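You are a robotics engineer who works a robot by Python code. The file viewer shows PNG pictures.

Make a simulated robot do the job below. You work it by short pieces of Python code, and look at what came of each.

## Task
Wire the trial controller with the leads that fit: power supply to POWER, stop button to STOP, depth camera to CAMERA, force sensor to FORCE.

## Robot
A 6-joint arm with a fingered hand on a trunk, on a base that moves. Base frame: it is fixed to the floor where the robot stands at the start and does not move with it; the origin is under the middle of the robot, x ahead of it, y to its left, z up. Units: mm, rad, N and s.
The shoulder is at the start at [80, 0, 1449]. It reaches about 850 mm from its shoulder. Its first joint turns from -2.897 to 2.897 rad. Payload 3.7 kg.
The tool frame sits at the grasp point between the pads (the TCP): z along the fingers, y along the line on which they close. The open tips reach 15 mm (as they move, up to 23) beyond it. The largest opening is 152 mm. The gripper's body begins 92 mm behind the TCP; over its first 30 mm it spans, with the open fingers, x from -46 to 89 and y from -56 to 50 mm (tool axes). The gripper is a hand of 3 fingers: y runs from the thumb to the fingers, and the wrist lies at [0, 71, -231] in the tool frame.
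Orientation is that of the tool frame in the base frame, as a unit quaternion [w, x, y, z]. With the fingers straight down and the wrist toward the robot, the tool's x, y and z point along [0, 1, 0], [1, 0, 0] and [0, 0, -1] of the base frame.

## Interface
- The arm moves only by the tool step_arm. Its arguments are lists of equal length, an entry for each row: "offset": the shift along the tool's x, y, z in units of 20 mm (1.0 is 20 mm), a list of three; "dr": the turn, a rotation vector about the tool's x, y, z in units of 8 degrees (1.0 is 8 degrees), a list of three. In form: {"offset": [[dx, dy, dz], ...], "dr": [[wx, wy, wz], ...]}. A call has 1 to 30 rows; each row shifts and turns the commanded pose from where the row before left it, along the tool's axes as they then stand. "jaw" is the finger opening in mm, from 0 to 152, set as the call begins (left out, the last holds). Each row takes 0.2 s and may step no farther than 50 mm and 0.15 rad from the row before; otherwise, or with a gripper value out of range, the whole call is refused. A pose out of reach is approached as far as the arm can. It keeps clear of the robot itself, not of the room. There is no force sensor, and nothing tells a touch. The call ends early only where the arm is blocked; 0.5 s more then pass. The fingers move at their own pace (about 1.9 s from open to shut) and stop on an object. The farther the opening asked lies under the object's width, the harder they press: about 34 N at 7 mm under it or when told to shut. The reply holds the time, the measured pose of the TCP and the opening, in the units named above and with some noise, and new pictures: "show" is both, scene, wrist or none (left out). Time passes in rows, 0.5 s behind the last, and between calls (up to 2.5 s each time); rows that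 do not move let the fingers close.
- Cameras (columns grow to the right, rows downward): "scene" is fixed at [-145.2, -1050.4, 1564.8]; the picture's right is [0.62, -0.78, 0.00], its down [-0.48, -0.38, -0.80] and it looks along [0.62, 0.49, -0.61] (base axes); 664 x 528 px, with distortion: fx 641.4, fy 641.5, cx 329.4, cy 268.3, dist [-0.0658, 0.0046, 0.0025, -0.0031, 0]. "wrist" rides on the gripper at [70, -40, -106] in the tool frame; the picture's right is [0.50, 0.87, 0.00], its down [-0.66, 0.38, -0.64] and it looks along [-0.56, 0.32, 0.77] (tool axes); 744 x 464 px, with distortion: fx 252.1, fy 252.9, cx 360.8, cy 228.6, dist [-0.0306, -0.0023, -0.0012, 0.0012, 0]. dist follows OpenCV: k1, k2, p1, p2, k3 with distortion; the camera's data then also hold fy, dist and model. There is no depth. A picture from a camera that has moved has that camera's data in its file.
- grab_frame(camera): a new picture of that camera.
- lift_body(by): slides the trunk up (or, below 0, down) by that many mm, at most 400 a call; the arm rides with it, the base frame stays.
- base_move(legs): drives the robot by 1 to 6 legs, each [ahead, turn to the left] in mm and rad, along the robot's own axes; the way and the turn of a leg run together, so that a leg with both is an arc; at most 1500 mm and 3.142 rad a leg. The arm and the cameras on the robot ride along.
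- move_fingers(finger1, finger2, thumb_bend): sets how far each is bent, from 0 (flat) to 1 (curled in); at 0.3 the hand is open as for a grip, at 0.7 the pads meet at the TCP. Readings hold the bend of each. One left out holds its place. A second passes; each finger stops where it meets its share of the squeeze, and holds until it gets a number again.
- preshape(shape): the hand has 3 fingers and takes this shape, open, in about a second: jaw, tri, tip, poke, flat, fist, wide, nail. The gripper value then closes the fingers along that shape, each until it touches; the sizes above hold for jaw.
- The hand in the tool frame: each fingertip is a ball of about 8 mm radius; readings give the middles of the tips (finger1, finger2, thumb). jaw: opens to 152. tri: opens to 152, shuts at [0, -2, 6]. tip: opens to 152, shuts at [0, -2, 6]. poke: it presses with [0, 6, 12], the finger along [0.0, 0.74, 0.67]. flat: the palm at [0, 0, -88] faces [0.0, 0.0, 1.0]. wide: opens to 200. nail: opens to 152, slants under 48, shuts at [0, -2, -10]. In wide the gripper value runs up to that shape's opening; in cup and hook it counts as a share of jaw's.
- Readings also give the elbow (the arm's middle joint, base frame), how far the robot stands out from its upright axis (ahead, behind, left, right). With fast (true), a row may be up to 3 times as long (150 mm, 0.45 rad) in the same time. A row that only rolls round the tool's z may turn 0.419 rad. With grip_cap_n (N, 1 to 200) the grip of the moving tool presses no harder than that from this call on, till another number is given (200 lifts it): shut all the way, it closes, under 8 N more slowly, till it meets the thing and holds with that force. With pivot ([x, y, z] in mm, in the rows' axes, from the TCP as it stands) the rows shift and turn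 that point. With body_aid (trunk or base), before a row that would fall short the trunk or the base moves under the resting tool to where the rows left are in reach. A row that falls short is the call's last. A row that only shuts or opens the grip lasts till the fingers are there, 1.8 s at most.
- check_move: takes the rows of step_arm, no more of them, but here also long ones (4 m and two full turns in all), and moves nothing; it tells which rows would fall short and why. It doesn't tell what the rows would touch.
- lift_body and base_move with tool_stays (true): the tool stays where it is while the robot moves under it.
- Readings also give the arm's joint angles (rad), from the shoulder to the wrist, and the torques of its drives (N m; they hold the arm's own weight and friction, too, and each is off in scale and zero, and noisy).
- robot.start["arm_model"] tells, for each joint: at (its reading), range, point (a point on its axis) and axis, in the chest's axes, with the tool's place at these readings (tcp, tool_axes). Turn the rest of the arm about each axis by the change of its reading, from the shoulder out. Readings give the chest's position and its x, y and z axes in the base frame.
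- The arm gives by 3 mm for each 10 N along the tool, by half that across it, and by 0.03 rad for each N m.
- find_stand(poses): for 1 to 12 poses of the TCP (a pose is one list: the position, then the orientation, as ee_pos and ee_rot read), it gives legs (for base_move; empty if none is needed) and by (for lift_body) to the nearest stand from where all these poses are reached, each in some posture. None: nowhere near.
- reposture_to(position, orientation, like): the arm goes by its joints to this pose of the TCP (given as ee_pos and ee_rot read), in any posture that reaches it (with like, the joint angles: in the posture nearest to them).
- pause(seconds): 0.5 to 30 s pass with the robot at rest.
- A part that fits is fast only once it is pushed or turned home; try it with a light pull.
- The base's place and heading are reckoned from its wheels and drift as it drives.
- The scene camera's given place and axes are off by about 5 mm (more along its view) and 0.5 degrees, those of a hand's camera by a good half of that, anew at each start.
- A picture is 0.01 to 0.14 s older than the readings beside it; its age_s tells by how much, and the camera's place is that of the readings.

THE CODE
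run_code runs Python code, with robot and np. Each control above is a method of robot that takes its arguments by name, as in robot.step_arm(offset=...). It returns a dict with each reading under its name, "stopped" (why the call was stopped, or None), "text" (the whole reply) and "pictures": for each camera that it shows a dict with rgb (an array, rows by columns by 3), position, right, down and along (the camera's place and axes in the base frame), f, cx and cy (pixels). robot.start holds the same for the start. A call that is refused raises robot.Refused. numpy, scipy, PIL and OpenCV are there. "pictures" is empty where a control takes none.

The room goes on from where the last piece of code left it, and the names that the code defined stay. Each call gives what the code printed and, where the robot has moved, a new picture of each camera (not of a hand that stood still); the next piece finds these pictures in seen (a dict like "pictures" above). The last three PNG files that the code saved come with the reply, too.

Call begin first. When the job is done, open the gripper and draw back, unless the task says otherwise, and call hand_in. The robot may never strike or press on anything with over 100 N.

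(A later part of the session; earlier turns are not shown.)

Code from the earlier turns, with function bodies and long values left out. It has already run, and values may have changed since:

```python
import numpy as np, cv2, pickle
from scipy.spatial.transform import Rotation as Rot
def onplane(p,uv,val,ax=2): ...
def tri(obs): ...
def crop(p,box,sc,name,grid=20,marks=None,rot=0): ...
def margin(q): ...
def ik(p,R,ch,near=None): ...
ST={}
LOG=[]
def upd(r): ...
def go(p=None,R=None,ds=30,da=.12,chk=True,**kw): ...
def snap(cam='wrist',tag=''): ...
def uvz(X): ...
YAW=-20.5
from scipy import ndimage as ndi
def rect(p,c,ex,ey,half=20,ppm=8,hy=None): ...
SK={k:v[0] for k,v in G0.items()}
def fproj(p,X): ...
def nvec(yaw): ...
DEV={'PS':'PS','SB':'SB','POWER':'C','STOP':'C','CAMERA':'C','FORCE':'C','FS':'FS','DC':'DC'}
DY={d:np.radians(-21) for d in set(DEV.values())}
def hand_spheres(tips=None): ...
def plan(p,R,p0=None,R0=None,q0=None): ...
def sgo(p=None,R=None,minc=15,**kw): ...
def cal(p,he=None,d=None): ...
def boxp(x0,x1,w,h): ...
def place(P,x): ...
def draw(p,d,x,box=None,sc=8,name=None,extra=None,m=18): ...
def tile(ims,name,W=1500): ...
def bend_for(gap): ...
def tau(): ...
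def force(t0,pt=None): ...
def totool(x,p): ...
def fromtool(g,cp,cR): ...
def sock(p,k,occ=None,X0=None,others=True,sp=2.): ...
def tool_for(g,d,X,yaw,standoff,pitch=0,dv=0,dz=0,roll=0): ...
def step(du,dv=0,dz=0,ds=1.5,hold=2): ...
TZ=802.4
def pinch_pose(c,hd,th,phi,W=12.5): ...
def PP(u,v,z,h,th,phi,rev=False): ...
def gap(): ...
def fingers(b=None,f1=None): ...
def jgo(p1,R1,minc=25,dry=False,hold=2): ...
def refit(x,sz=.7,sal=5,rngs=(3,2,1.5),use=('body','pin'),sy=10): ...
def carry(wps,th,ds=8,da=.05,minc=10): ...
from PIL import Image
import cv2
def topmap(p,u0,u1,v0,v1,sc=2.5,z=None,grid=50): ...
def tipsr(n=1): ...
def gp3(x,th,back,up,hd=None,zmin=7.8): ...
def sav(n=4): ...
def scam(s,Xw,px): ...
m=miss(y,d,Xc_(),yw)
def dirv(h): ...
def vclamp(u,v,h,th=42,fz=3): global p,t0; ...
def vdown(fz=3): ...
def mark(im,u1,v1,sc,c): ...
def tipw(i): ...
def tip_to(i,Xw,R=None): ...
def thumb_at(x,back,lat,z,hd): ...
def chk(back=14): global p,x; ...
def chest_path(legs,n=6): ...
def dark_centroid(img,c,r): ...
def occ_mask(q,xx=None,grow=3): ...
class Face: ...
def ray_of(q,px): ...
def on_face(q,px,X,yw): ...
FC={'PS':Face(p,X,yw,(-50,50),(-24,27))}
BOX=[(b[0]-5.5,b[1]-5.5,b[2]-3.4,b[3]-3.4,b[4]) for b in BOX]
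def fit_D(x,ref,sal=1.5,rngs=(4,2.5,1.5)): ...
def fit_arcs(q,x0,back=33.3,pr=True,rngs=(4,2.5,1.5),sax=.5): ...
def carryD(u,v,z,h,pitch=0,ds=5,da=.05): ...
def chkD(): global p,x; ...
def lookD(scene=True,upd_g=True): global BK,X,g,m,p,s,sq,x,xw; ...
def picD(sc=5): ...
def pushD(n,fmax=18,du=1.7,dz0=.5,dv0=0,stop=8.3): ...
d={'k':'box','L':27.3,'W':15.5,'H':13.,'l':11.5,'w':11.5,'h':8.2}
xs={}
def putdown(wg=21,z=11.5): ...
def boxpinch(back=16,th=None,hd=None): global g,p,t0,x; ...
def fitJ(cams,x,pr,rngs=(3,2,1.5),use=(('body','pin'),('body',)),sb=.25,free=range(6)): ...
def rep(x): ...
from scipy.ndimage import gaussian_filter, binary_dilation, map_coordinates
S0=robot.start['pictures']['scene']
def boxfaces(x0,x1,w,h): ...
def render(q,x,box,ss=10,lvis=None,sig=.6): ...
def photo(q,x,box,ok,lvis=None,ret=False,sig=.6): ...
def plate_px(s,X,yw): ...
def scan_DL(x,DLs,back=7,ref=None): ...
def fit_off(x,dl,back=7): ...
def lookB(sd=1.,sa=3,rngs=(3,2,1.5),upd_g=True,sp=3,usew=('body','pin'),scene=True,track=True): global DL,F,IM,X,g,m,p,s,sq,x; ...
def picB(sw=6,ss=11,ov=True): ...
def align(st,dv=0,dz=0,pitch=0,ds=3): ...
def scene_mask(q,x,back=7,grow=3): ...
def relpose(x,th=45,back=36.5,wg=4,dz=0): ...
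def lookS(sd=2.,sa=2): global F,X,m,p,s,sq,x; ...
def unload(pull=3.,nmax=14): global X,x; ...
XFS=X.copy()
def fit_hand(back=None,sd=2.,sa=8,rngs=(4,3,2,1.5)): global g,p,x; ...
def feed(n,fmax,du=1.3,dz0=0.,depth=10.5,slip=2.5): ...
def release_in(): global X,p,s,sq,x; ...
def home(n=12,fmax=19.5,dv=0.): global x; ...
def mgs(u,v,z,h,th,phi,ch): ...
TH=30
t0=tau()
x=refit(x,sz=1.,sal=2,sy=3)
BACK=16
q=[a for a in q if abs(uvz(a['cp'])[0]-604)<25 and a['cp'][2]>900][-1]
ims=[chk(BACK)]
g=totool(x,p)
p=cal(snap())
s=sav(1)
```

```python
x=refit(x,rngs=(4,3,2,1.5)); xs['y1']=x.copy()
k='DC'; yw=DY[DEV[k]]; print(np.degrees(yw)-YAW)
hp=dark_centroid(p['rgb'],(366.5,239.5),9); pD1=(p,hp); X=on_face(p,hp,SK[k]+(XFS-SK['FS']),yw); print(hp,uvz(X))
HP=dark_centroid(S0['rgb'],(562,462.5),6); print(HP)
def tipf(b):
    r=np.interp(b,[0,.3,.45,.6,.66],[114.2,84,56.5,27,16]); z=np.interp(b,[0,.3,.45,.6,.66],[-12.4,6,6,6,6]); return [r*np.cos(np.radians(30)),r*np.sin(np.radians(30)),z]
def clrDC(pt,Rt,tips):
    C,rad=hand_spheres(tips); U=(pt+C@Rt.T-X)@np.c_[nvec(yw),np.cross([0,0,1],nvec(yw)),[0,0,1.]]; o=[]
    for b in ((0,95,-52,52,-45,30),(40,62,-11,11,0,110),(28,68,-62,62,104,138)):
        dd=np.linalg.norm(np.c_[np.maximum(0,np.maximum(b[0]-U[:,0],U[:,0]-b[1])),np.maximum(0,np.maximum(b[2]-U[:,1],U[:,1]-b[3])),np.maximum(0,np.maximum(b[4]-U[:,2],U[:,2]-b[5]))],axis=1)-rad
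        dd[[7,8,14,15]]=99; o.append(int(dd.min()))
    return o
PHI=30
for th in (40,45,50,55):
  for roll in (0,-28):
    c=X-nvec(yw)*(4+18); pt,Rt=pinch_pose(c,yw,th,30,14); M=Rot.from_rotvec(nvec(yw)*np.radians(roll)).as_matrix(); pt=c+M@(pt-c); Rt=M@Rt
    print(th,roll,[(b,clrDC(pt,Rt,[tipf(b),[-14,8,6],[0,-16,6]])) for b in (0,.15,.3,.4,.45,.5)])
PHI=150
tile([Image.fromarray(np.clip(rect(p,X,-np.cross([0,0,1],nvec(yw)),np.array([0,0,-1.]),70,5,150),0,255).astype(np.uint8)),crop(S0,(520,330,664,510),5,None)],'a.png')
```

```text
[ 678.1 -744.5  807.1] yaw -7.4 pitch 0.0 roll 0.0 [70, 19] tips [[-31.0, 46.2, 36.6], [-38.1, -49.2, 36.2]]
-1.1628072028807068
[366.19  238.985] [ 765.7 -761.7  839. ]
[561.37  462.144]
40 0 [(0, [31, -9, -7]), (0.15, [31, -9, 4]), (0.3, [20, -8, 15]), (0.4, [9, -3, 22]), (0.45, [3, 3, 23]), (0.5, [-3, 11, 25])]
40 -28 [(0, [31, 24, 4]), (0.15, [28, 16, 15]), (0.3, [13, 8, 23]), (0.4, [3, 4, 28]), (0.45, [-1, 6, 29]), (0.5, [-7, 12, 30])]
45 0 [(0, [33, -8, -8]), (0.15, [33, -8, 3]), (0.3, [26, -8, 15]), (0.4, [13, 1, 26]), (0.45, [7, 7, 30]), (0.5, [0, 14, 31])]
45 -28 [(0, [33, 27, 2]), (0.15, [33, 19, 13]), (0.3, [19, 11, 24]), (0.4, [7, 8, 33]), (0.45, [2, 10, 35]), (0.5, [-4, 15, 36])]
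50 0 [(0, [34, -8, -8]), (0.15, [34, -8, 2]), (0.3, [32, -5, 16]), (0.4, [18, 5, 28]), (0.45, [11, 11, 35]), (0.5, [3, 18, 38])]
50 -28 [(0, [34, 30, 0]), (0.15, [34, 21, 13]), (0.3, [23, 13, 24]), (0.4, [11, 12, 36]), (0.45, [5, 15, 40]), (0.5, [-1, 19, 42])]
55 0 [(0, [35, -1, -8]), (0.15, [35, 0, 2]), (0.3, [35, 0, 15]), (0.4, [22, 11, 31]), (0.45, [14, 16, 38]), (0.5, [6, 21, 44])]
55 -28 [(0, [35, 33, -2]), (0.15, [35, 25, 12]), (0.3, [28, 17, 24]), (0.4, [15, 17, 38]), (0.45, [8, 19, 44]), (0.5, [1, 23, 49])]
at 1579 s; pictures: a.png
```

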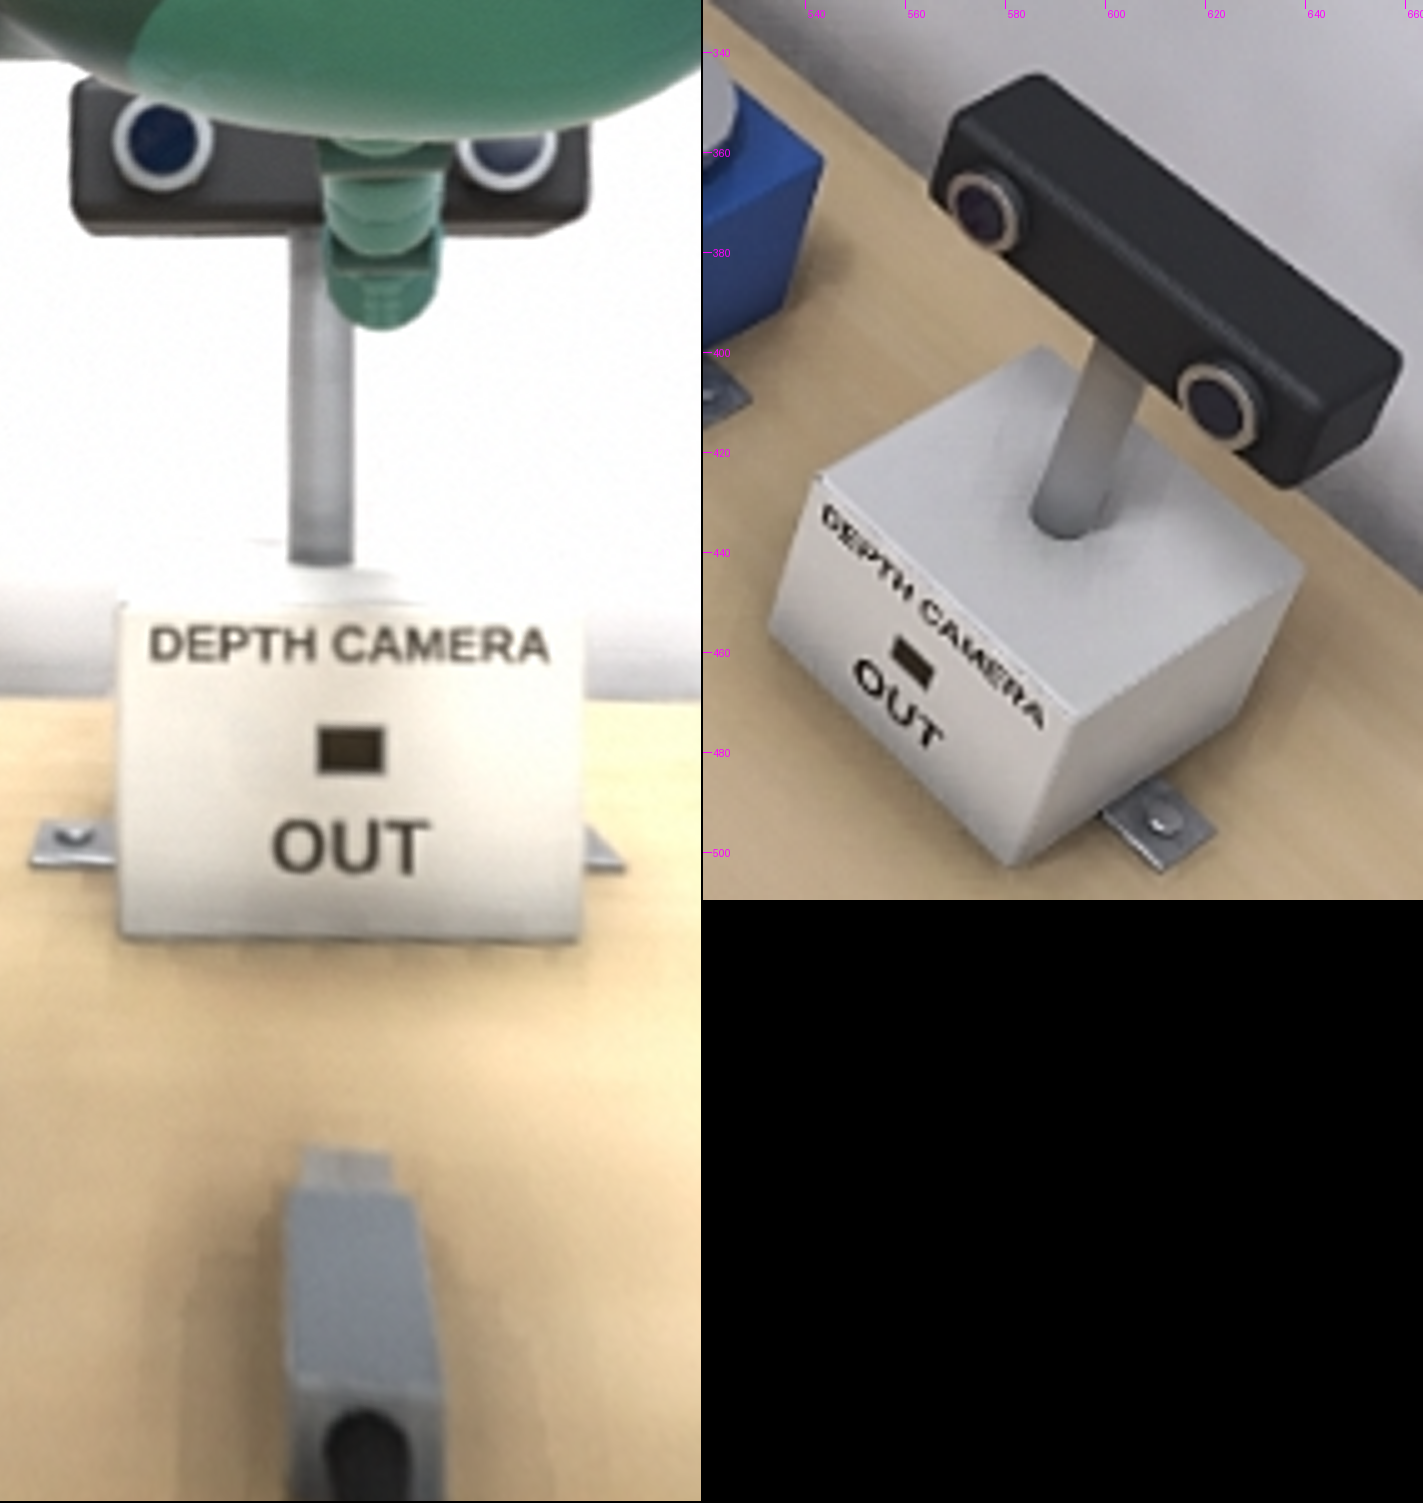

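```python
XDC=X.copy()
sgo(*PP(600,-725,TZ+85,-8,30,150),ds=15,minc=10); sgo(*PP(560,-700,TZ+115,0,30,150),ds=15,minc=10)
upd(robot.move_fingers(finger1=.3,finger2=.3,thumb_bend=.3))
pt,Rt=PP(590,-715,TZ+110,-10,45,30); print([round(margin(q),2) for q in ik(pt,Rt,ST['ch'])])
jgo(pt,Rt); PHI=30; fingers(bend_for(25),.42); print(tipsr())
p=cal(snap())
```

```text
[np.float64(0.03)]
jgo [ 0.23  0.26  0.    2.06 -0.59 -1.96 -1.48] [ 0.57  0.25  0.    1.93  0.76 -1.97  0.76] up 0 clear 57
([(61.8, -0.1, 6.5), (23.9, -0.0, 5.5), (24.3, 0.2, 6.0)], [0.42, 0.61, 0.62])
at 1593 s; pictures: scene, wrist
```

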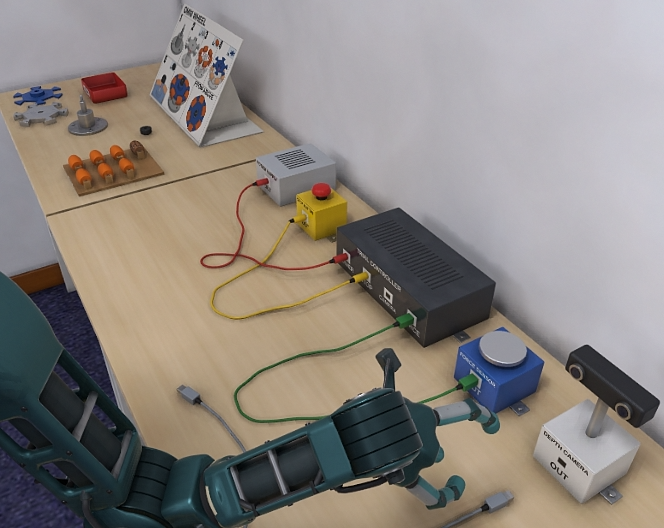

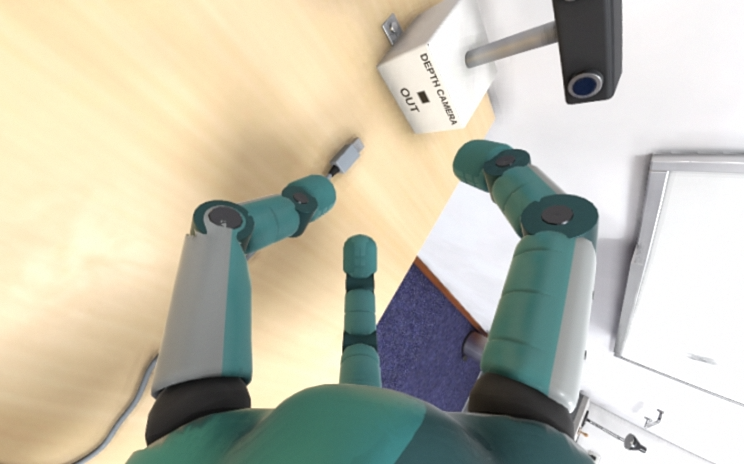

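```python
x=xs['y1'].copy(); TH=49
hp=dark_centroid(p['rgb'],fproj(p,XDC)[0],7); pD2=(p,hp); print(hp,tri([pD1,pD2]),uvz(tri([pD1,pD2])[0]))
for dz in (0,-30,-60):
    ch=(ST['ch'][0]+[0,0,dz],ST['ch'][1]); print(dz,mgs(661,-742,810,-7,TH,30,ch),mgs(661,-742,850,-7,TH,30,ch),mgs(700,-760,840,-1,TH,30,ch),mgs(750,-762,840,-1,TH,30,ch))
pt,Rt=gp3(x,TH,17,45); print(plan(pt,Rt))
sgo(ST['cp']+[0,0,-30],ds=10,minc=10); sgo(pt,Rt,ds=12,minc=10); sgo(*gp3(x,TH,17,18),ds=6,minc=5,hold=2)
p=cal(snap()); x=refit(x,rngs=(6,4,2,1.5)); t0=tau(); PBOX=(280,150,420,280)
tile([draw(p,d,x,box=PBOX,sc=6)],'a.png')
```

```text
[422.854  96.706] (array([ 456.558, -977.353,  839.441]), [array([ 0., -0.]), array([0., 0.])]) [ 764.2 -761.4  839.4]
0 0.44 0.33 0.38 0.56
-30 0.36 0.25 0.3 0.45
-60 0.28 0.18 0.22 0.36
(np.float64(0.053163347909901404), np.float64(40.1133520858923), array([ 0.549,  0.381,  0.   ,  1.451,  0.728, -1.68 ,  0.47 ]))
[ 679.3 -745.3  807. ] yaw -6.5 pitch 0.0 roll 0.0 [37, 23] tips [[-21.2, -19.8, 15.9], [-19.4, 20.6, 16.4]]
at 1599 s; pictures: scene, wrist, a.png
```

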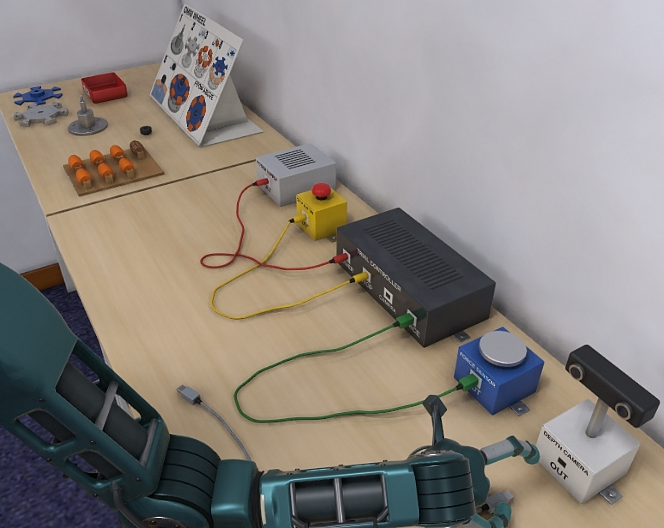

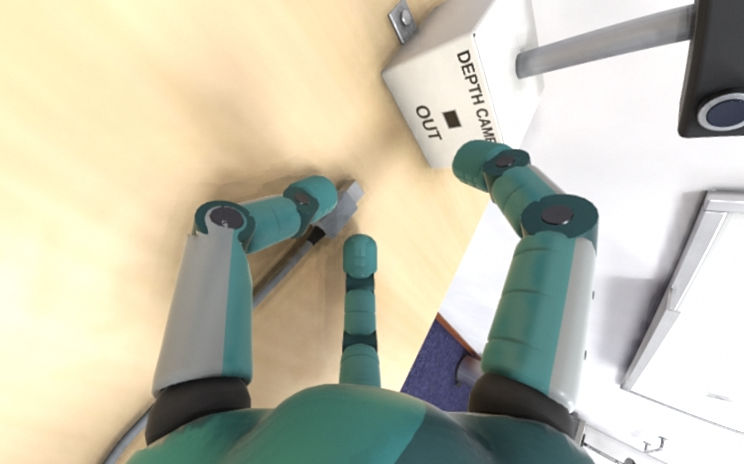

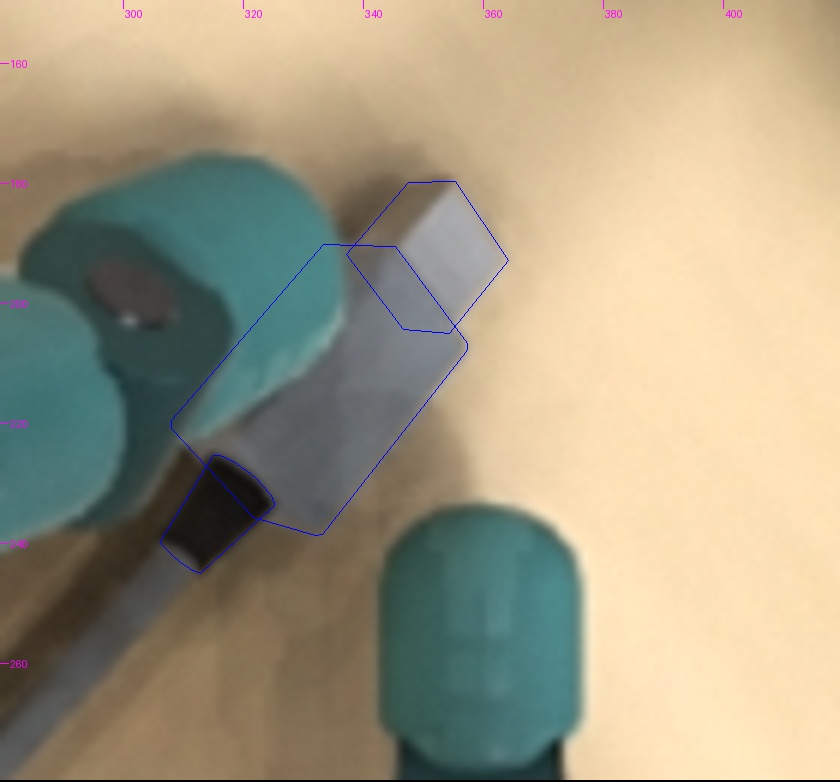

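```python
ims=[boxpinch(17,TH)]; print(tipsr()); BACK=17
if 10.5<gap()<14.5:
    go(ST['cp']+[0,0,10],ds=2,hold=2); ims.append(fit_hand(sa=4))
tile(ims,'a.png')
```

```text
[ 679.4 -744.5  806.9] yaw -6.5 pitch 0.0 roll 0.0 [39, 26] tips [[-17.9, -19.5, 7.6], [-18.5, 17.4, 8.7]]
6 [ 0.5  0.3 -0.8]
4 [ 1.2  0.1 -0.9]
[ 0.8  0.3 -1.2]
12.5 [2.6 0.9 0.1]
[ 680.9 -748.   806.8] yaw -10.6 pitch 0.0 roll 0.0 [18, 24] tips [[-17.6, -15.6, 0.2], [-17.3, 12.7, 3.1]]
([(61.8, -0.1, 6.5), (20.4, 0.1, 7.9), (12.5, -0.3, 7.7)], [0.42, 0.64, 0.7])
[ 680.8 -748.1  816.3] yaw -11.3 pitch -1.6 roll 8.3 tip roll 8.2 [[-17.4, -15.5, 2.4], [-16.4, 13.0, 2.4]] 12.5 [[18, 23]] res 0.14
at 1609 s; pictures: scene, wrist, a.png
```

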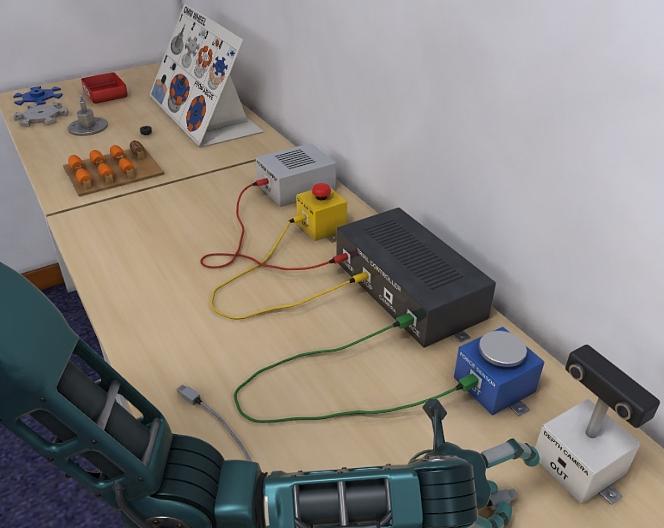

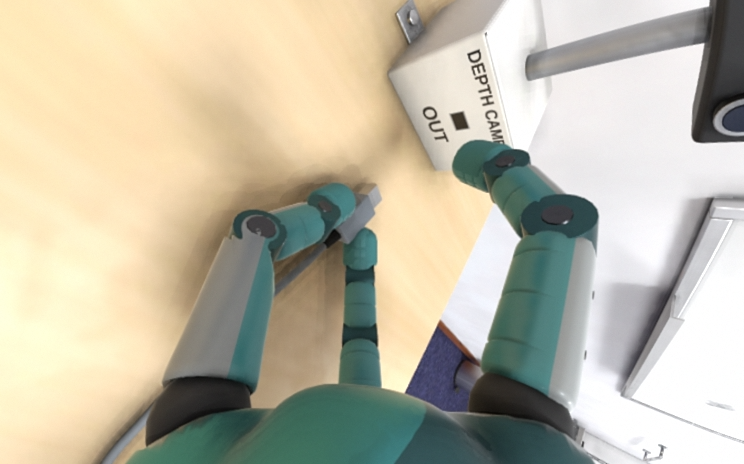

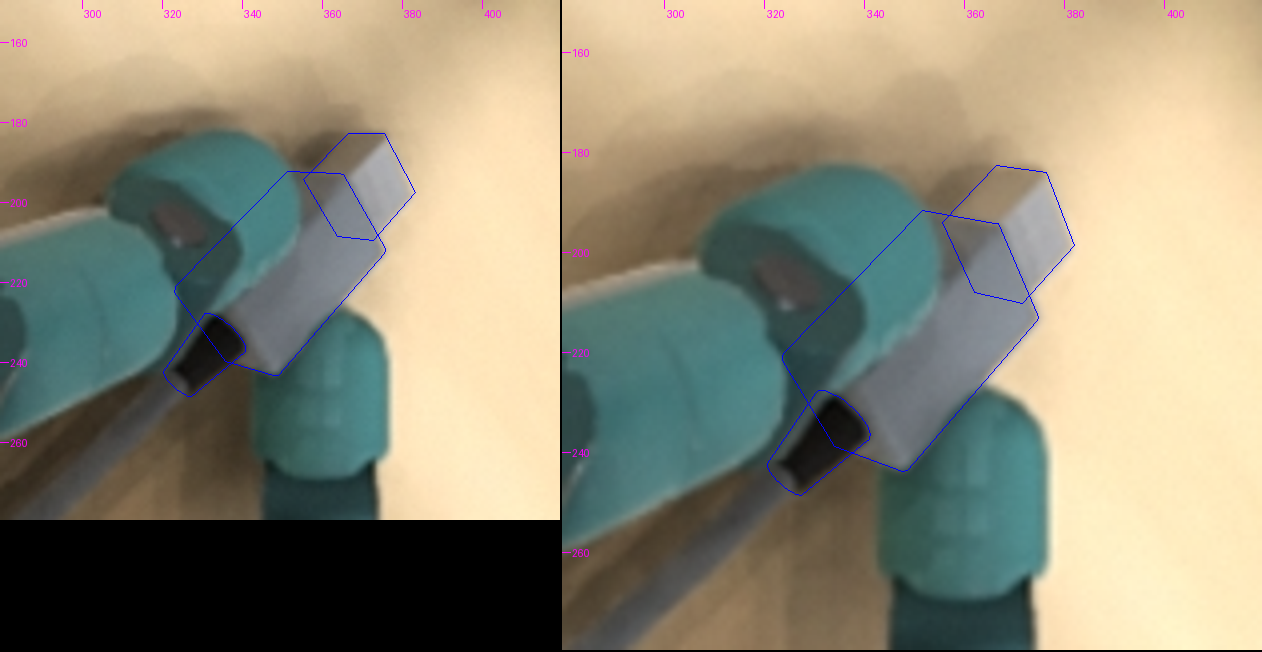

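```python
hp=dark_centroid(p['rgb'],fproj(p,XDC)[0],11); pD3=(p,hp); X,e=tri([pD1,pD2,pD3]); print(uvz(X),e)
BOX[5]=(760,858,-812,-712,870); BOX[6]=(803,828,-774,-750,950); BOX[7]=(900,901,-818,-685,900)   # head checked by clrDC
DL=0; pt,Rt=tool_for(g,d,X,yw,35); print(plan(pt,Rt),clrDC(pt,Rt,None)); print(clrDC(*tool_for(g,d,X,yw,-8),None))
sgo(pt,Rt,ds=5,da=.04,minc=8,hold=3); t0=tau(); LW['body']=.3; LW['pin']=.3
ims=[fit_hand(sa=4)]
hp=dark_centroid(p['rgb'],fproj(p,X)[0],12); pD4=(p,hp); X_,e=tri([pD1,pD2,pD3,pD4]); print(uvz(X_),e, uvz(on_face(p,hp,X_,yw)))
s=sav(3); sq=scam(s,X,HP); tile(ims+picB(5,9),'a.png',W=1800)
```

```text
[ 764.4 -761.4  839.6] [array([0. , 0.2]), array([ 0.3, -0.1]), array([-0.8,  0.3])]
(np.float64(0.3739994142113423), np.float64(10.400124408966121), array([ 0.527,  0.53 ,  0.   ,  1.178,  0.621, -1.633,  0.188])) [24, 52, 60]
[16, 9, 31]
[ 718.1 -760.6  839.6] yaw -2.4 pitch -0.2 roll 0.3 tip roll -0.0 [[-17.2, -15.5, 2.5], [-16.9, 13.0, 2.4]] 12.5 [[20, 29]] res 0.11
[ 764.6 -761.4  839.4] [array([0.1, 0.1]), array([ 0.2, -0.3]), array([-1.1,  0.1]), array([0.5, 0.6])] [ 764.6 -760.9  839.2]
at 1612 s; pictures: scene, wrist, a.png
```

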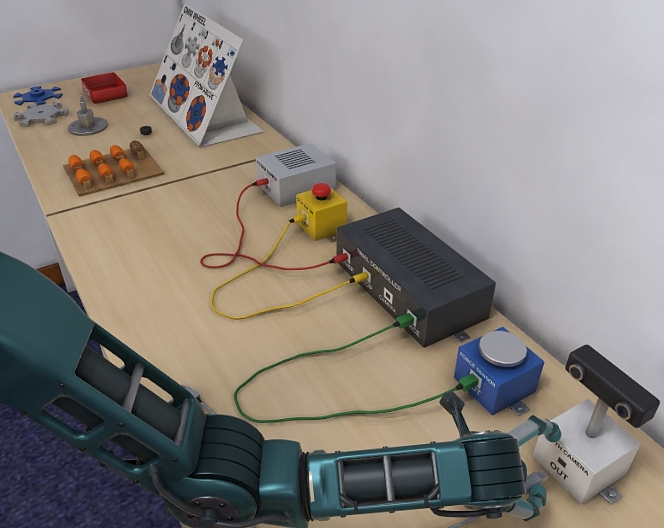

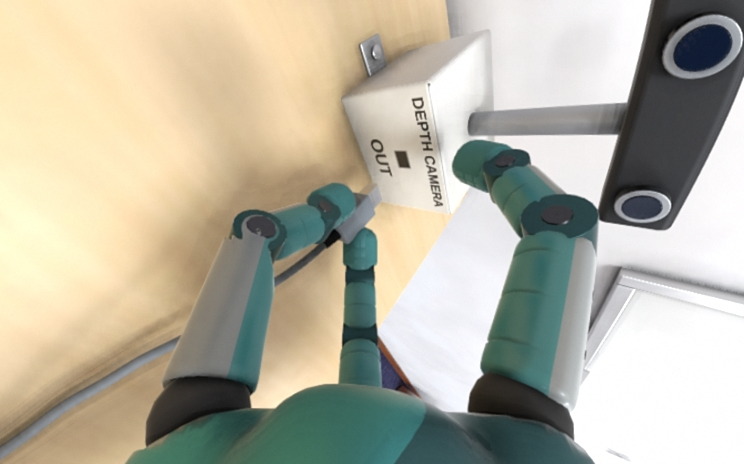

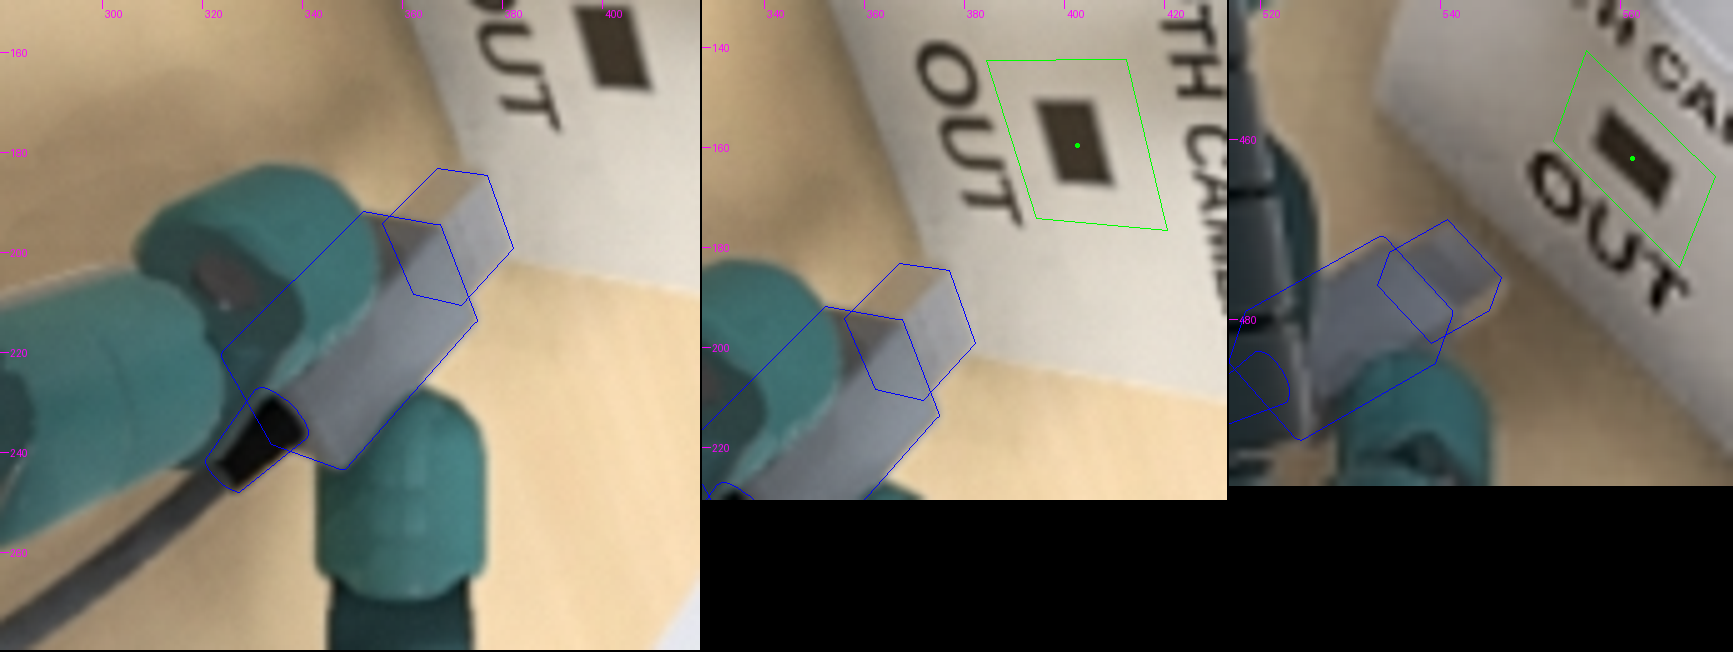

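```python
X=on_face(p,hp,X_,yw); FC['DC']=Face(p,X,yw,(-42,42),(-29,27),xx=x)
sock_plate=sock
def sock(p,k,occ=None,X0=None,others=True,sp=2.):
    if k!='DC': return sock_plate(p,k,occ,X0,others,sp)
    Xn,cc=FC['DC'].fit(p,X0,XOCC(p),sp=sp,sigs=(3,1.5,1)); return Xn,[cc]
XOCC=lambda p: fromtool(g,p['cp'],p['cR'])
lookB(); ims=picB(5,9)+[IM]
align(13); lookB(); ims+=picB(5,9)+[IM]; tile(ims,'a.png',W=1800)
```

```text
miss [-34.3   -1.71  -0.21] ypr -1.2 -0.2 0.4 F [0. 0. 0.] gap 12.5 DL 1.0 cross -0.37 rms 0.23 X [ 764.6 -760.9  839.2] 1.0 [[19, 29]] [[-17.3, -15.4, 2.5], [-16.9, 13.1, 2.3]]
miss [-13.68   0.33  -0.24] ypr 0.4 0.1 -0.0 F [ 0.8  0.1 -1. ] gap 12.5 DL 1.1 cross -1.21 rms 0.10 X [ 765.3 -761.1  839.4] 0.98 [[20, 33]] [[-17.4, -15.4, 2.4], [-16.8, 13.1, 2.2]]
at 1614 s; pictures: scene, wrist, a.png
```

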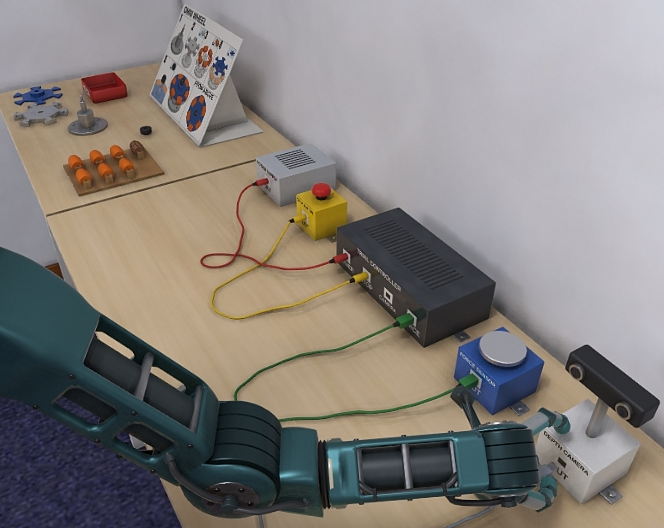

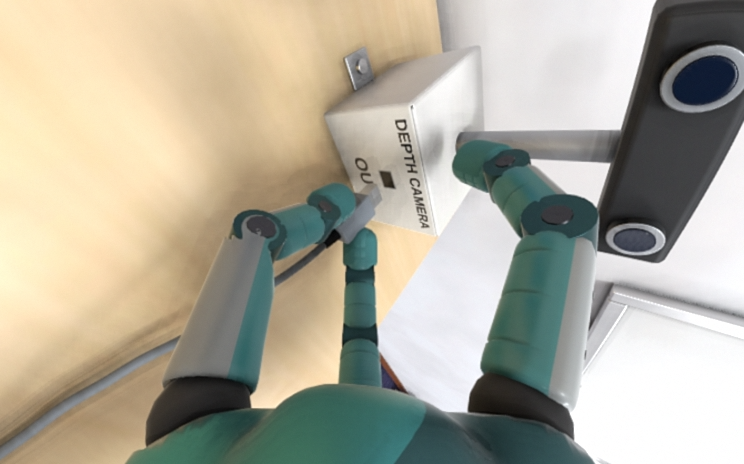

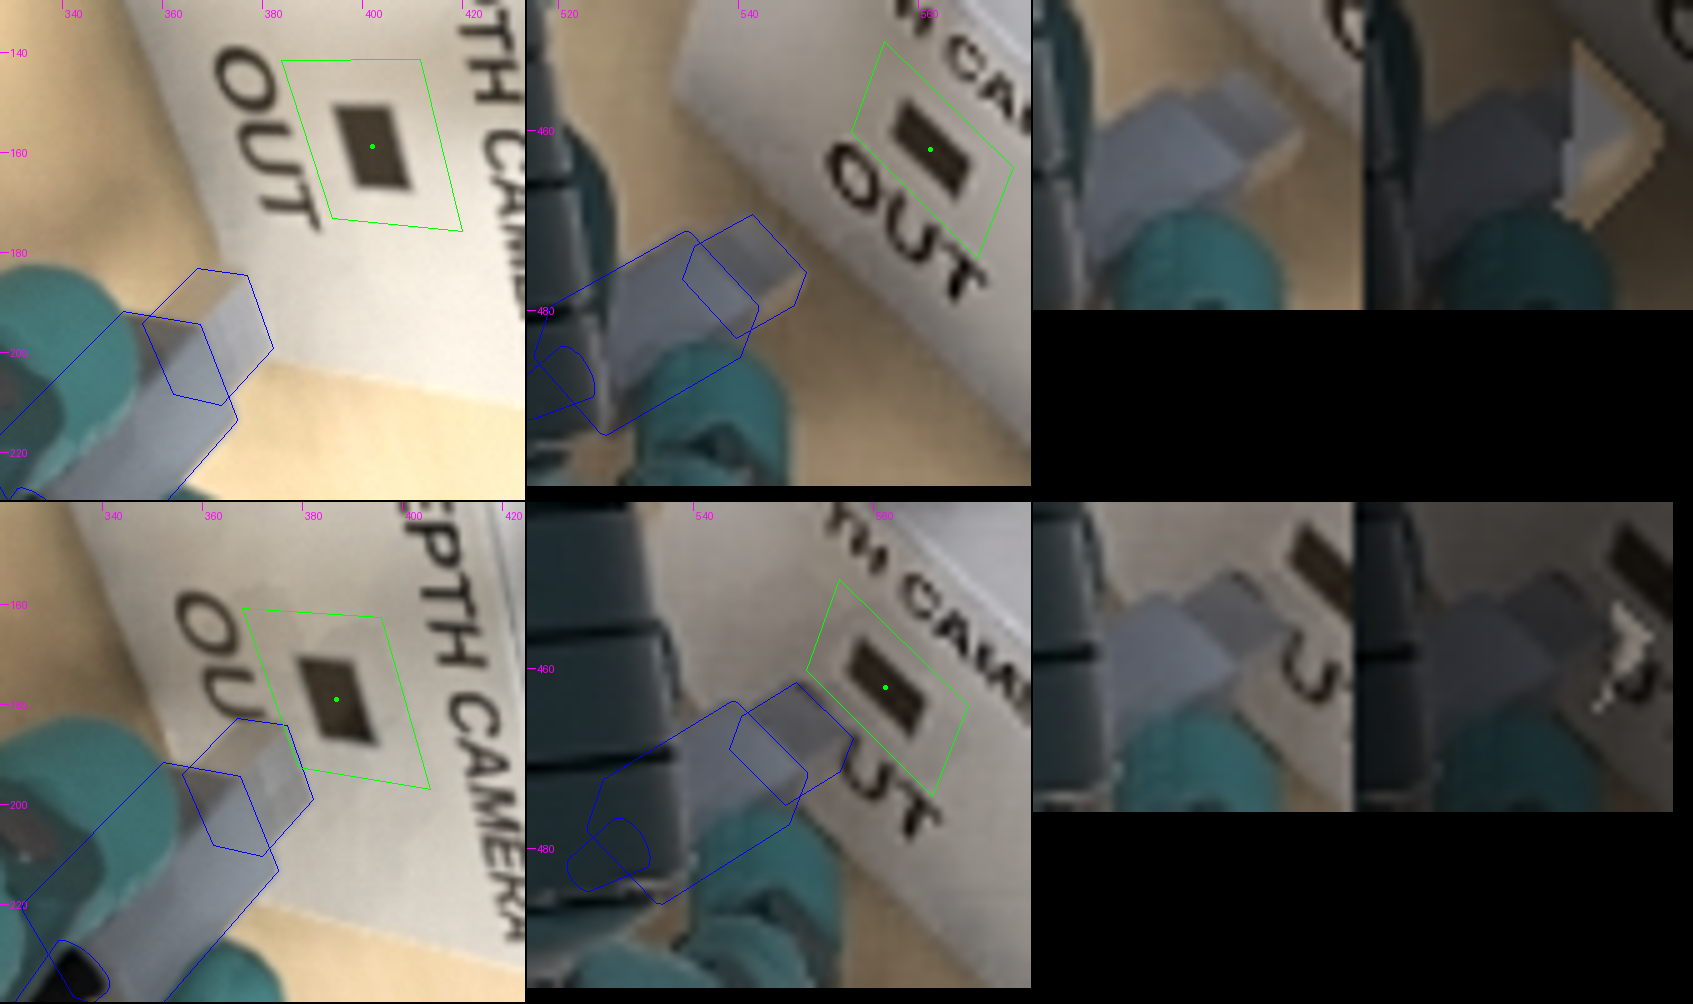

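```python
def scene_mask(q,x,back=7,grow=3):
    P=np.r_[boxp(-back,0,d['W'],d['H']),boxp(0,d['l'],d['w'],d['h'])]; uv=fproj(q,place(P,x))
    box=(int(uv[:,0].min())-6,int(uv[:,1].min())-6,int(uv[:,0].max())+7,int(uv[:,1].max())+7)
    M=np.zeros((box[3]-box[1],box[2]-box[0]),np.uint8); cv2.fillConvexPoly(M,np.round(cv2.convexHull((uv-box[:2]).astype(np.float32))[:,0]).astype(np.int32),1)
    rg=q['rgb'][box[1]:box[3],box[0]:box[2]].astype(float); S=rg.sum(2)+10
    teal=((rg[...,1]-rg[...,0])/S>.055)&((rg[...,2]-rg[...,0])/S>.055)&((rg[...,2]-rg[...,1])/S<.07)
    ok=binary_dilation(M>0,iterations=grow); Yy,Xx=np.mgrid[box[1]:box[3],box[0]:box[2]]
    C,rad=hand_spheres(); C=C[:21]; Cw=ST['cp']+C@ST['cR'].T; dist=np.linalg.norm(Cw-q['position'],axis=1); dp=np.linalg.norm(x[:3]-q['position'])
    for c,r_,ds in zip(fproj(q,Cw),rad,dist):
        if ds<dp+2: ok&=np.hypot(Xx-c[0],Yy-c[1])>r_*q['f']/ds
    return box,ok&~binary_dilation(ndi.binary_opening(teal,np.ones((2,2))),iterations=2)
print(scan_DL(x,np.arange(-4,7,1.)).round(2)); lookB(); tile(picB(5,9)+[IM],'a.png',W=1800)
```

```text
[0.6  0.51 0.44 0.38 0.31 0.29 0.37 0.47 0.56 0.64 0.72]
miss [-13.82   0.53  -0.06] ypr 0.6 0.1 -0.2 F [ 0.8  0.1 -1. ] gap 12.5 DL 0.9 cross -0.50 rms 0.35 X [ 765.4 -761.1  839.4] 0.98 [[21, 33]] [[-17.5, -15.4, 2.4], [-16.8, 13.1, 2.3]]
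at 1614 s; pictures: a.png
```

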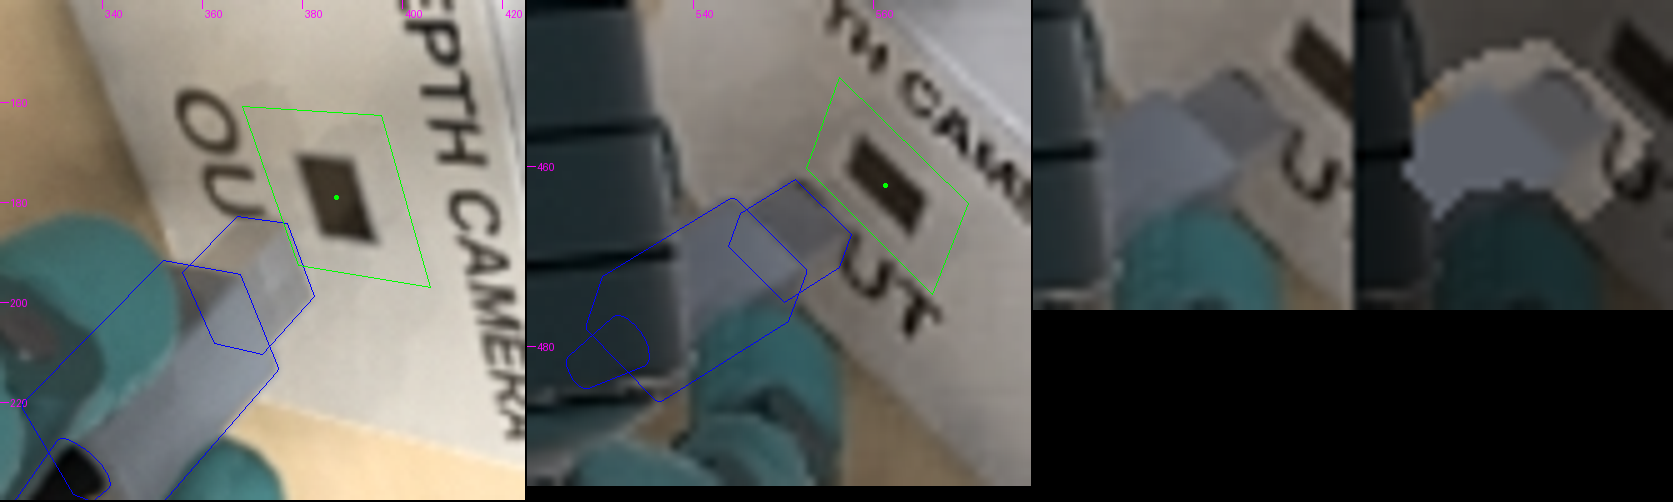

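```python
fx=dict(sd=.3,sa=.6,usew=('body',),rngs=(2,1.5))
align(5.5); lookB(**fx); ims=picB(5,9)
if abs(m[1])<1.5 and abs(m[2])<1.5: align(2); lookB(**fx); ims+=picB(5,9)+picB(5,9,False)+[IM]
print(clrDC(ST['cp'],ST['cR'],None))
tile(ims,'a.png',W=1700)
```

```text
miss [-5.17  0.14 -0.14] ypr 0.0 0.0 -0.0 F [ 0.2 -0.1 -0. ] gap 12.5 DL 0.5 cross -0.42 rms 0.38 X [ 764.8 -761.   839.8] 0.968 [[20]] [[-17.5, -15.4, 2.4], [-16.8, 13.1, 2.3]]
miss [-3.19  0.23  1.01] ypr -0.0 0.0 -0.0 F [ 1.2  0.3 -1.5] gap 12.5 DL -0.0 cross -0.36 rms 0.48 X [ 765.6 -761.   839.1] 0.96 [[20]] [[-17.5, -15.4, 2.4], [-16.8, 13.1, 2.3]]
[17, 21, 38]
at 1617 s; pictures: scene, wrist, a.png
```

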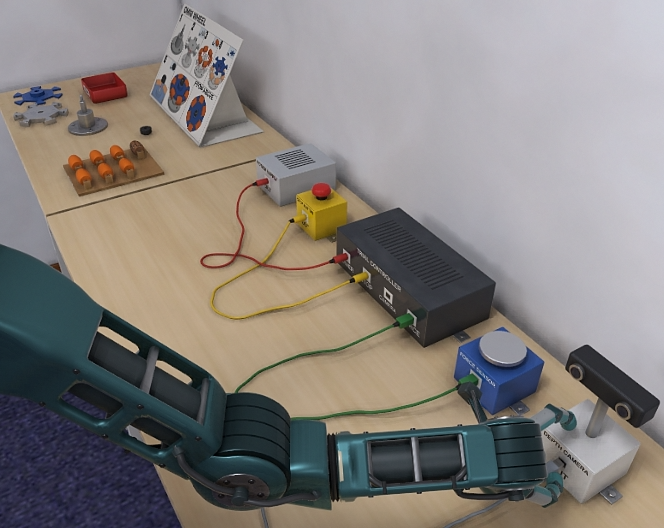

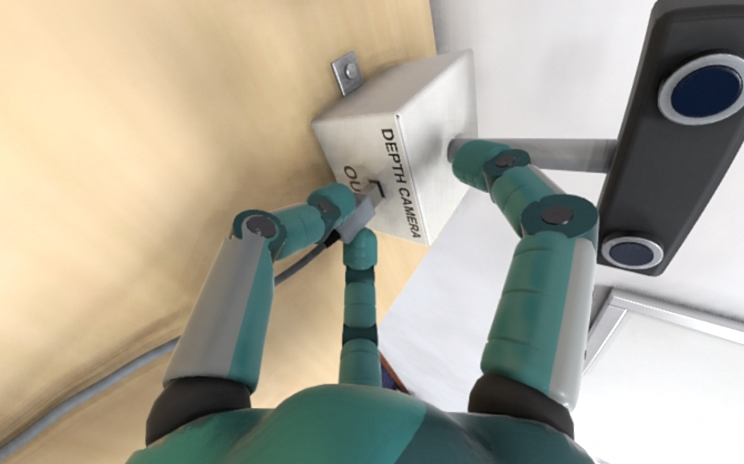

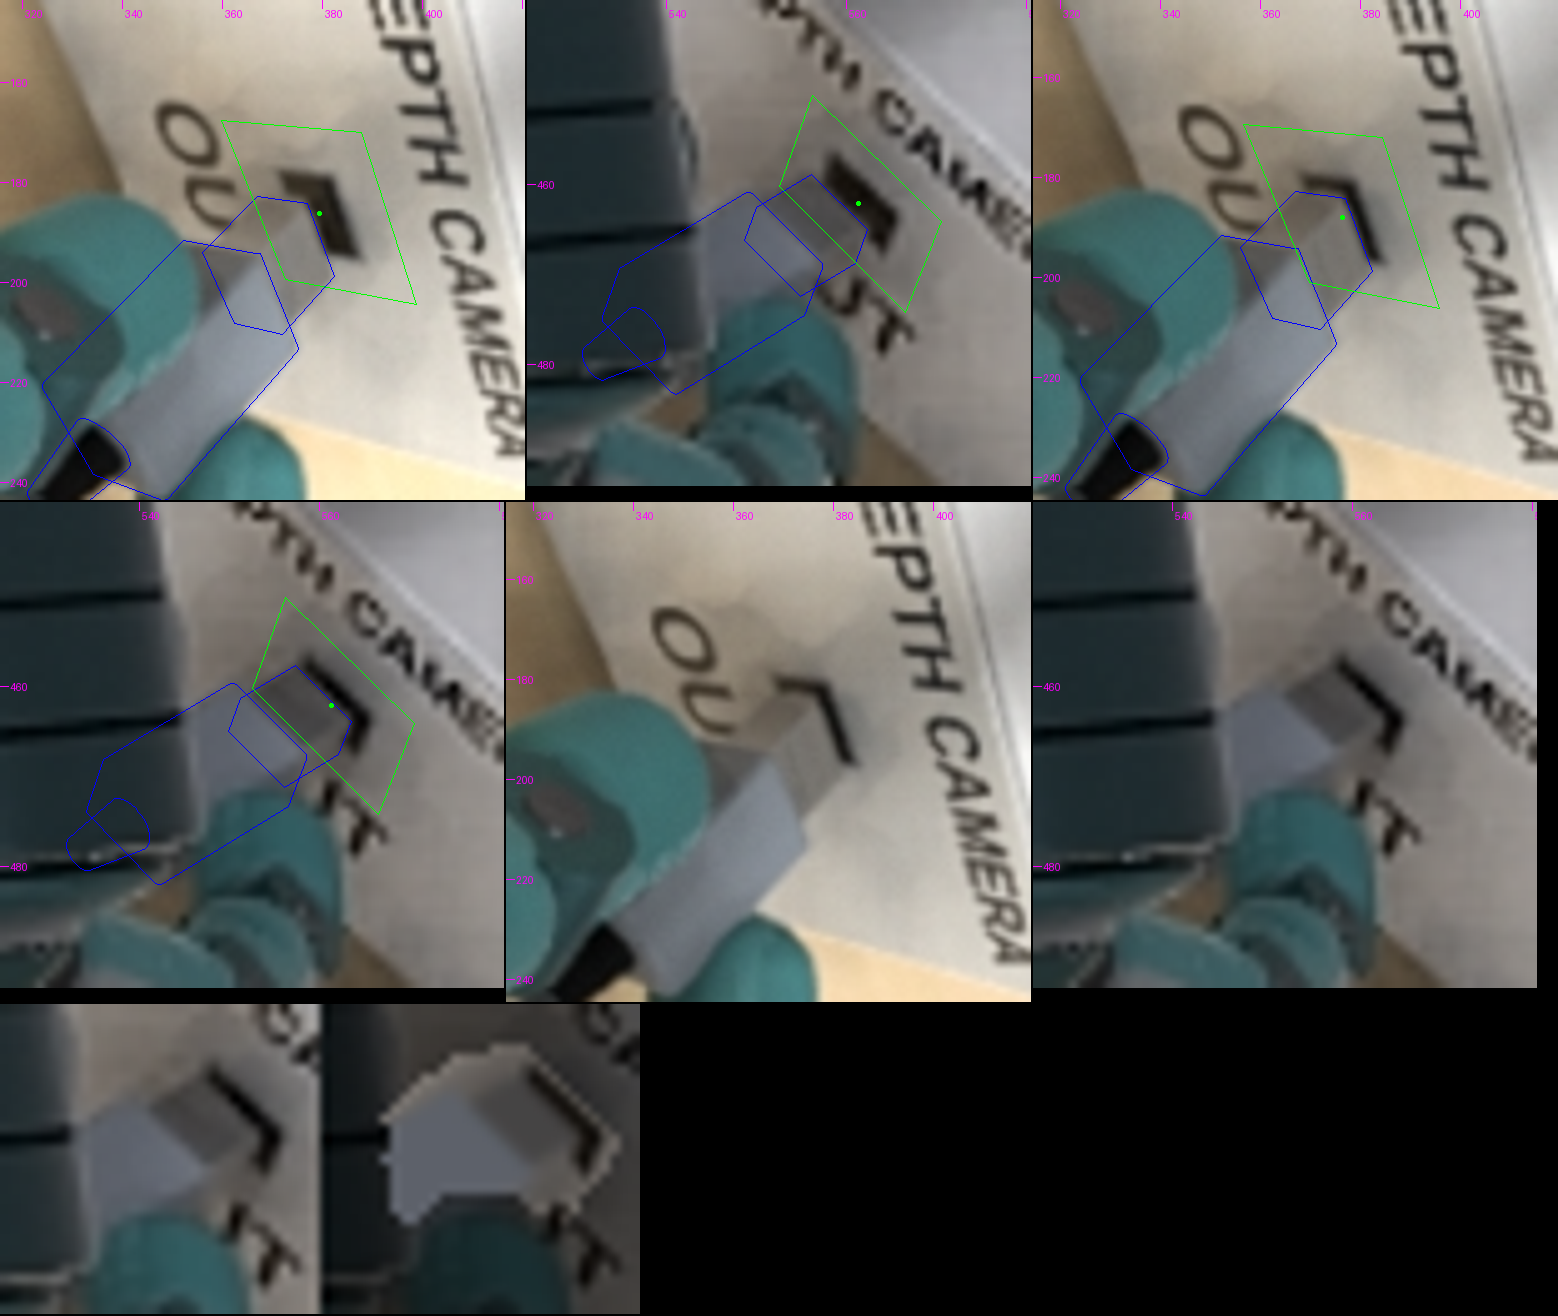

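```python
step(.8,-.1,-.5,ds=1); lookB(**fx); t0=tau(); F=force(t0)
ims=feed(9,6.); tile(ims[-8:],'a.png')
```

```text
miss [-2.35 -0.33 -0.28] ypr -0.0 0.1 -0.0 F [ 1.1  0.3 -1.1] gap 12.5 DL 0.1 cross -0.35 rms 0.60 X [ 765.7 -760.6  839.8] 0.96 [[20]] [[-17.5, -15.4, 2.4], [-16.8, 13.1, 2.3]]
miss [-0.8  -0.01 -0.27] ypr 0.0 0.2 0.0 F [ 0.2 -0.  -0. ] gap 12.5 DL 0.1 cross -0.17 rms 0.44 X [ 765.5 -760.6  840. ] 0.954 [[20]] [[-17.5, -15.5, 2.4], [-16.8, 13.0, 2.3]]
miss [0.49 0.48 0.49] ypr 0.0 0.1 0.1 F [-1.6 -0.5  1. ] gap 12.5 DL 0.4 cross 0.04 rms 0.53 X [ 765.4 -761.2  838.9] 0.957 [[18]] [[-15.7, -15.5, 2.0], [-16.6, 13.0, 2.6]]
miss [0.8  0.25 0.57] ypr 0.1 0.0 0.1 F [-1.6  0.5 -0.1] gap 11.8 DL -0.5 cross 0.01 rms 0.41 X [ 765.9 -760.8  838.9] 0.95 [[18]] [[-16.6, -14.9, 2.7], [-16.6, 12.9, 2.7]]
miss [1.35 0.32 0.03] ypr -0.0 0.2 0.1 F [-1.8 -0.  -0.5] gap 11.8 DL -0.7 cross -0.17 rms 0.34 X [ 766.4 -761.   839.8] 0.955 [[19]] [[-16.5, -14.7, 2.6], [-16.5, 13.2, 2.5]]
miss [1.59 0.31 0.16] ypr -0.1 0.2 0.1 F [-3.6 -0.2  0.9] gap 11.8 DL -0.5 cross -0.11 rms 0.64 X [ 767.5 -761.2  839.6] 0.955 [[19]] [[-16.4, -14.6, 2.5], [-16.4, 13.2, 2.5]]
miss [2.51 0.07 0.32] ypr -0.0 0.2 0.1 F [-4.8  0.   0.9] gap 11.8 DL -0.8 cross -0.09 rms 0.37 X [ 767.7 -760.8  839.6] 0.953 [[18]] [[-16.3, -14.6, 2.6], [-16.3, 13.2, 2.6]]
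miss [4.68 0.29 0.24] ypr -0.0 0.4 0.1 F [-3.8 -0.   0.5] gap 11.8 DL -0.7 cross -0.06 rms 0.31 X [ 766.9 -761.1  839.9] 0.96 [[19]] [[-16.3, -14.6, 2.4], [-16.4, 13.3, 2.4]]
miss [4.8  0.15 0.06] ypr -0.0 0.5 0.1 F [-4.3 -0.   0.4] gap 11.8 DL -1.0 cross -0.05 rms 0.37 X [ 768.1 -761.   840.1] 0.959 [[19]] [[-16.3, -14.5, 2.4], [-16.3, 13.3, 2.4]]
miss [ 5.18 -0.28 -0.03] ypr 0.0 0.5 0.1 F [-5.4  0.5  0.5] gap 11.8 DL -1.2 cross -0.11 rms 0.40 X [ 768.9 -760.6  840.1] 0.958 [[17]] [[-16.2, -14.6, 2.5], [-16.2, 13.3, 2.5]]
at 1626 s; pictures: scene, wrist, a.png
```

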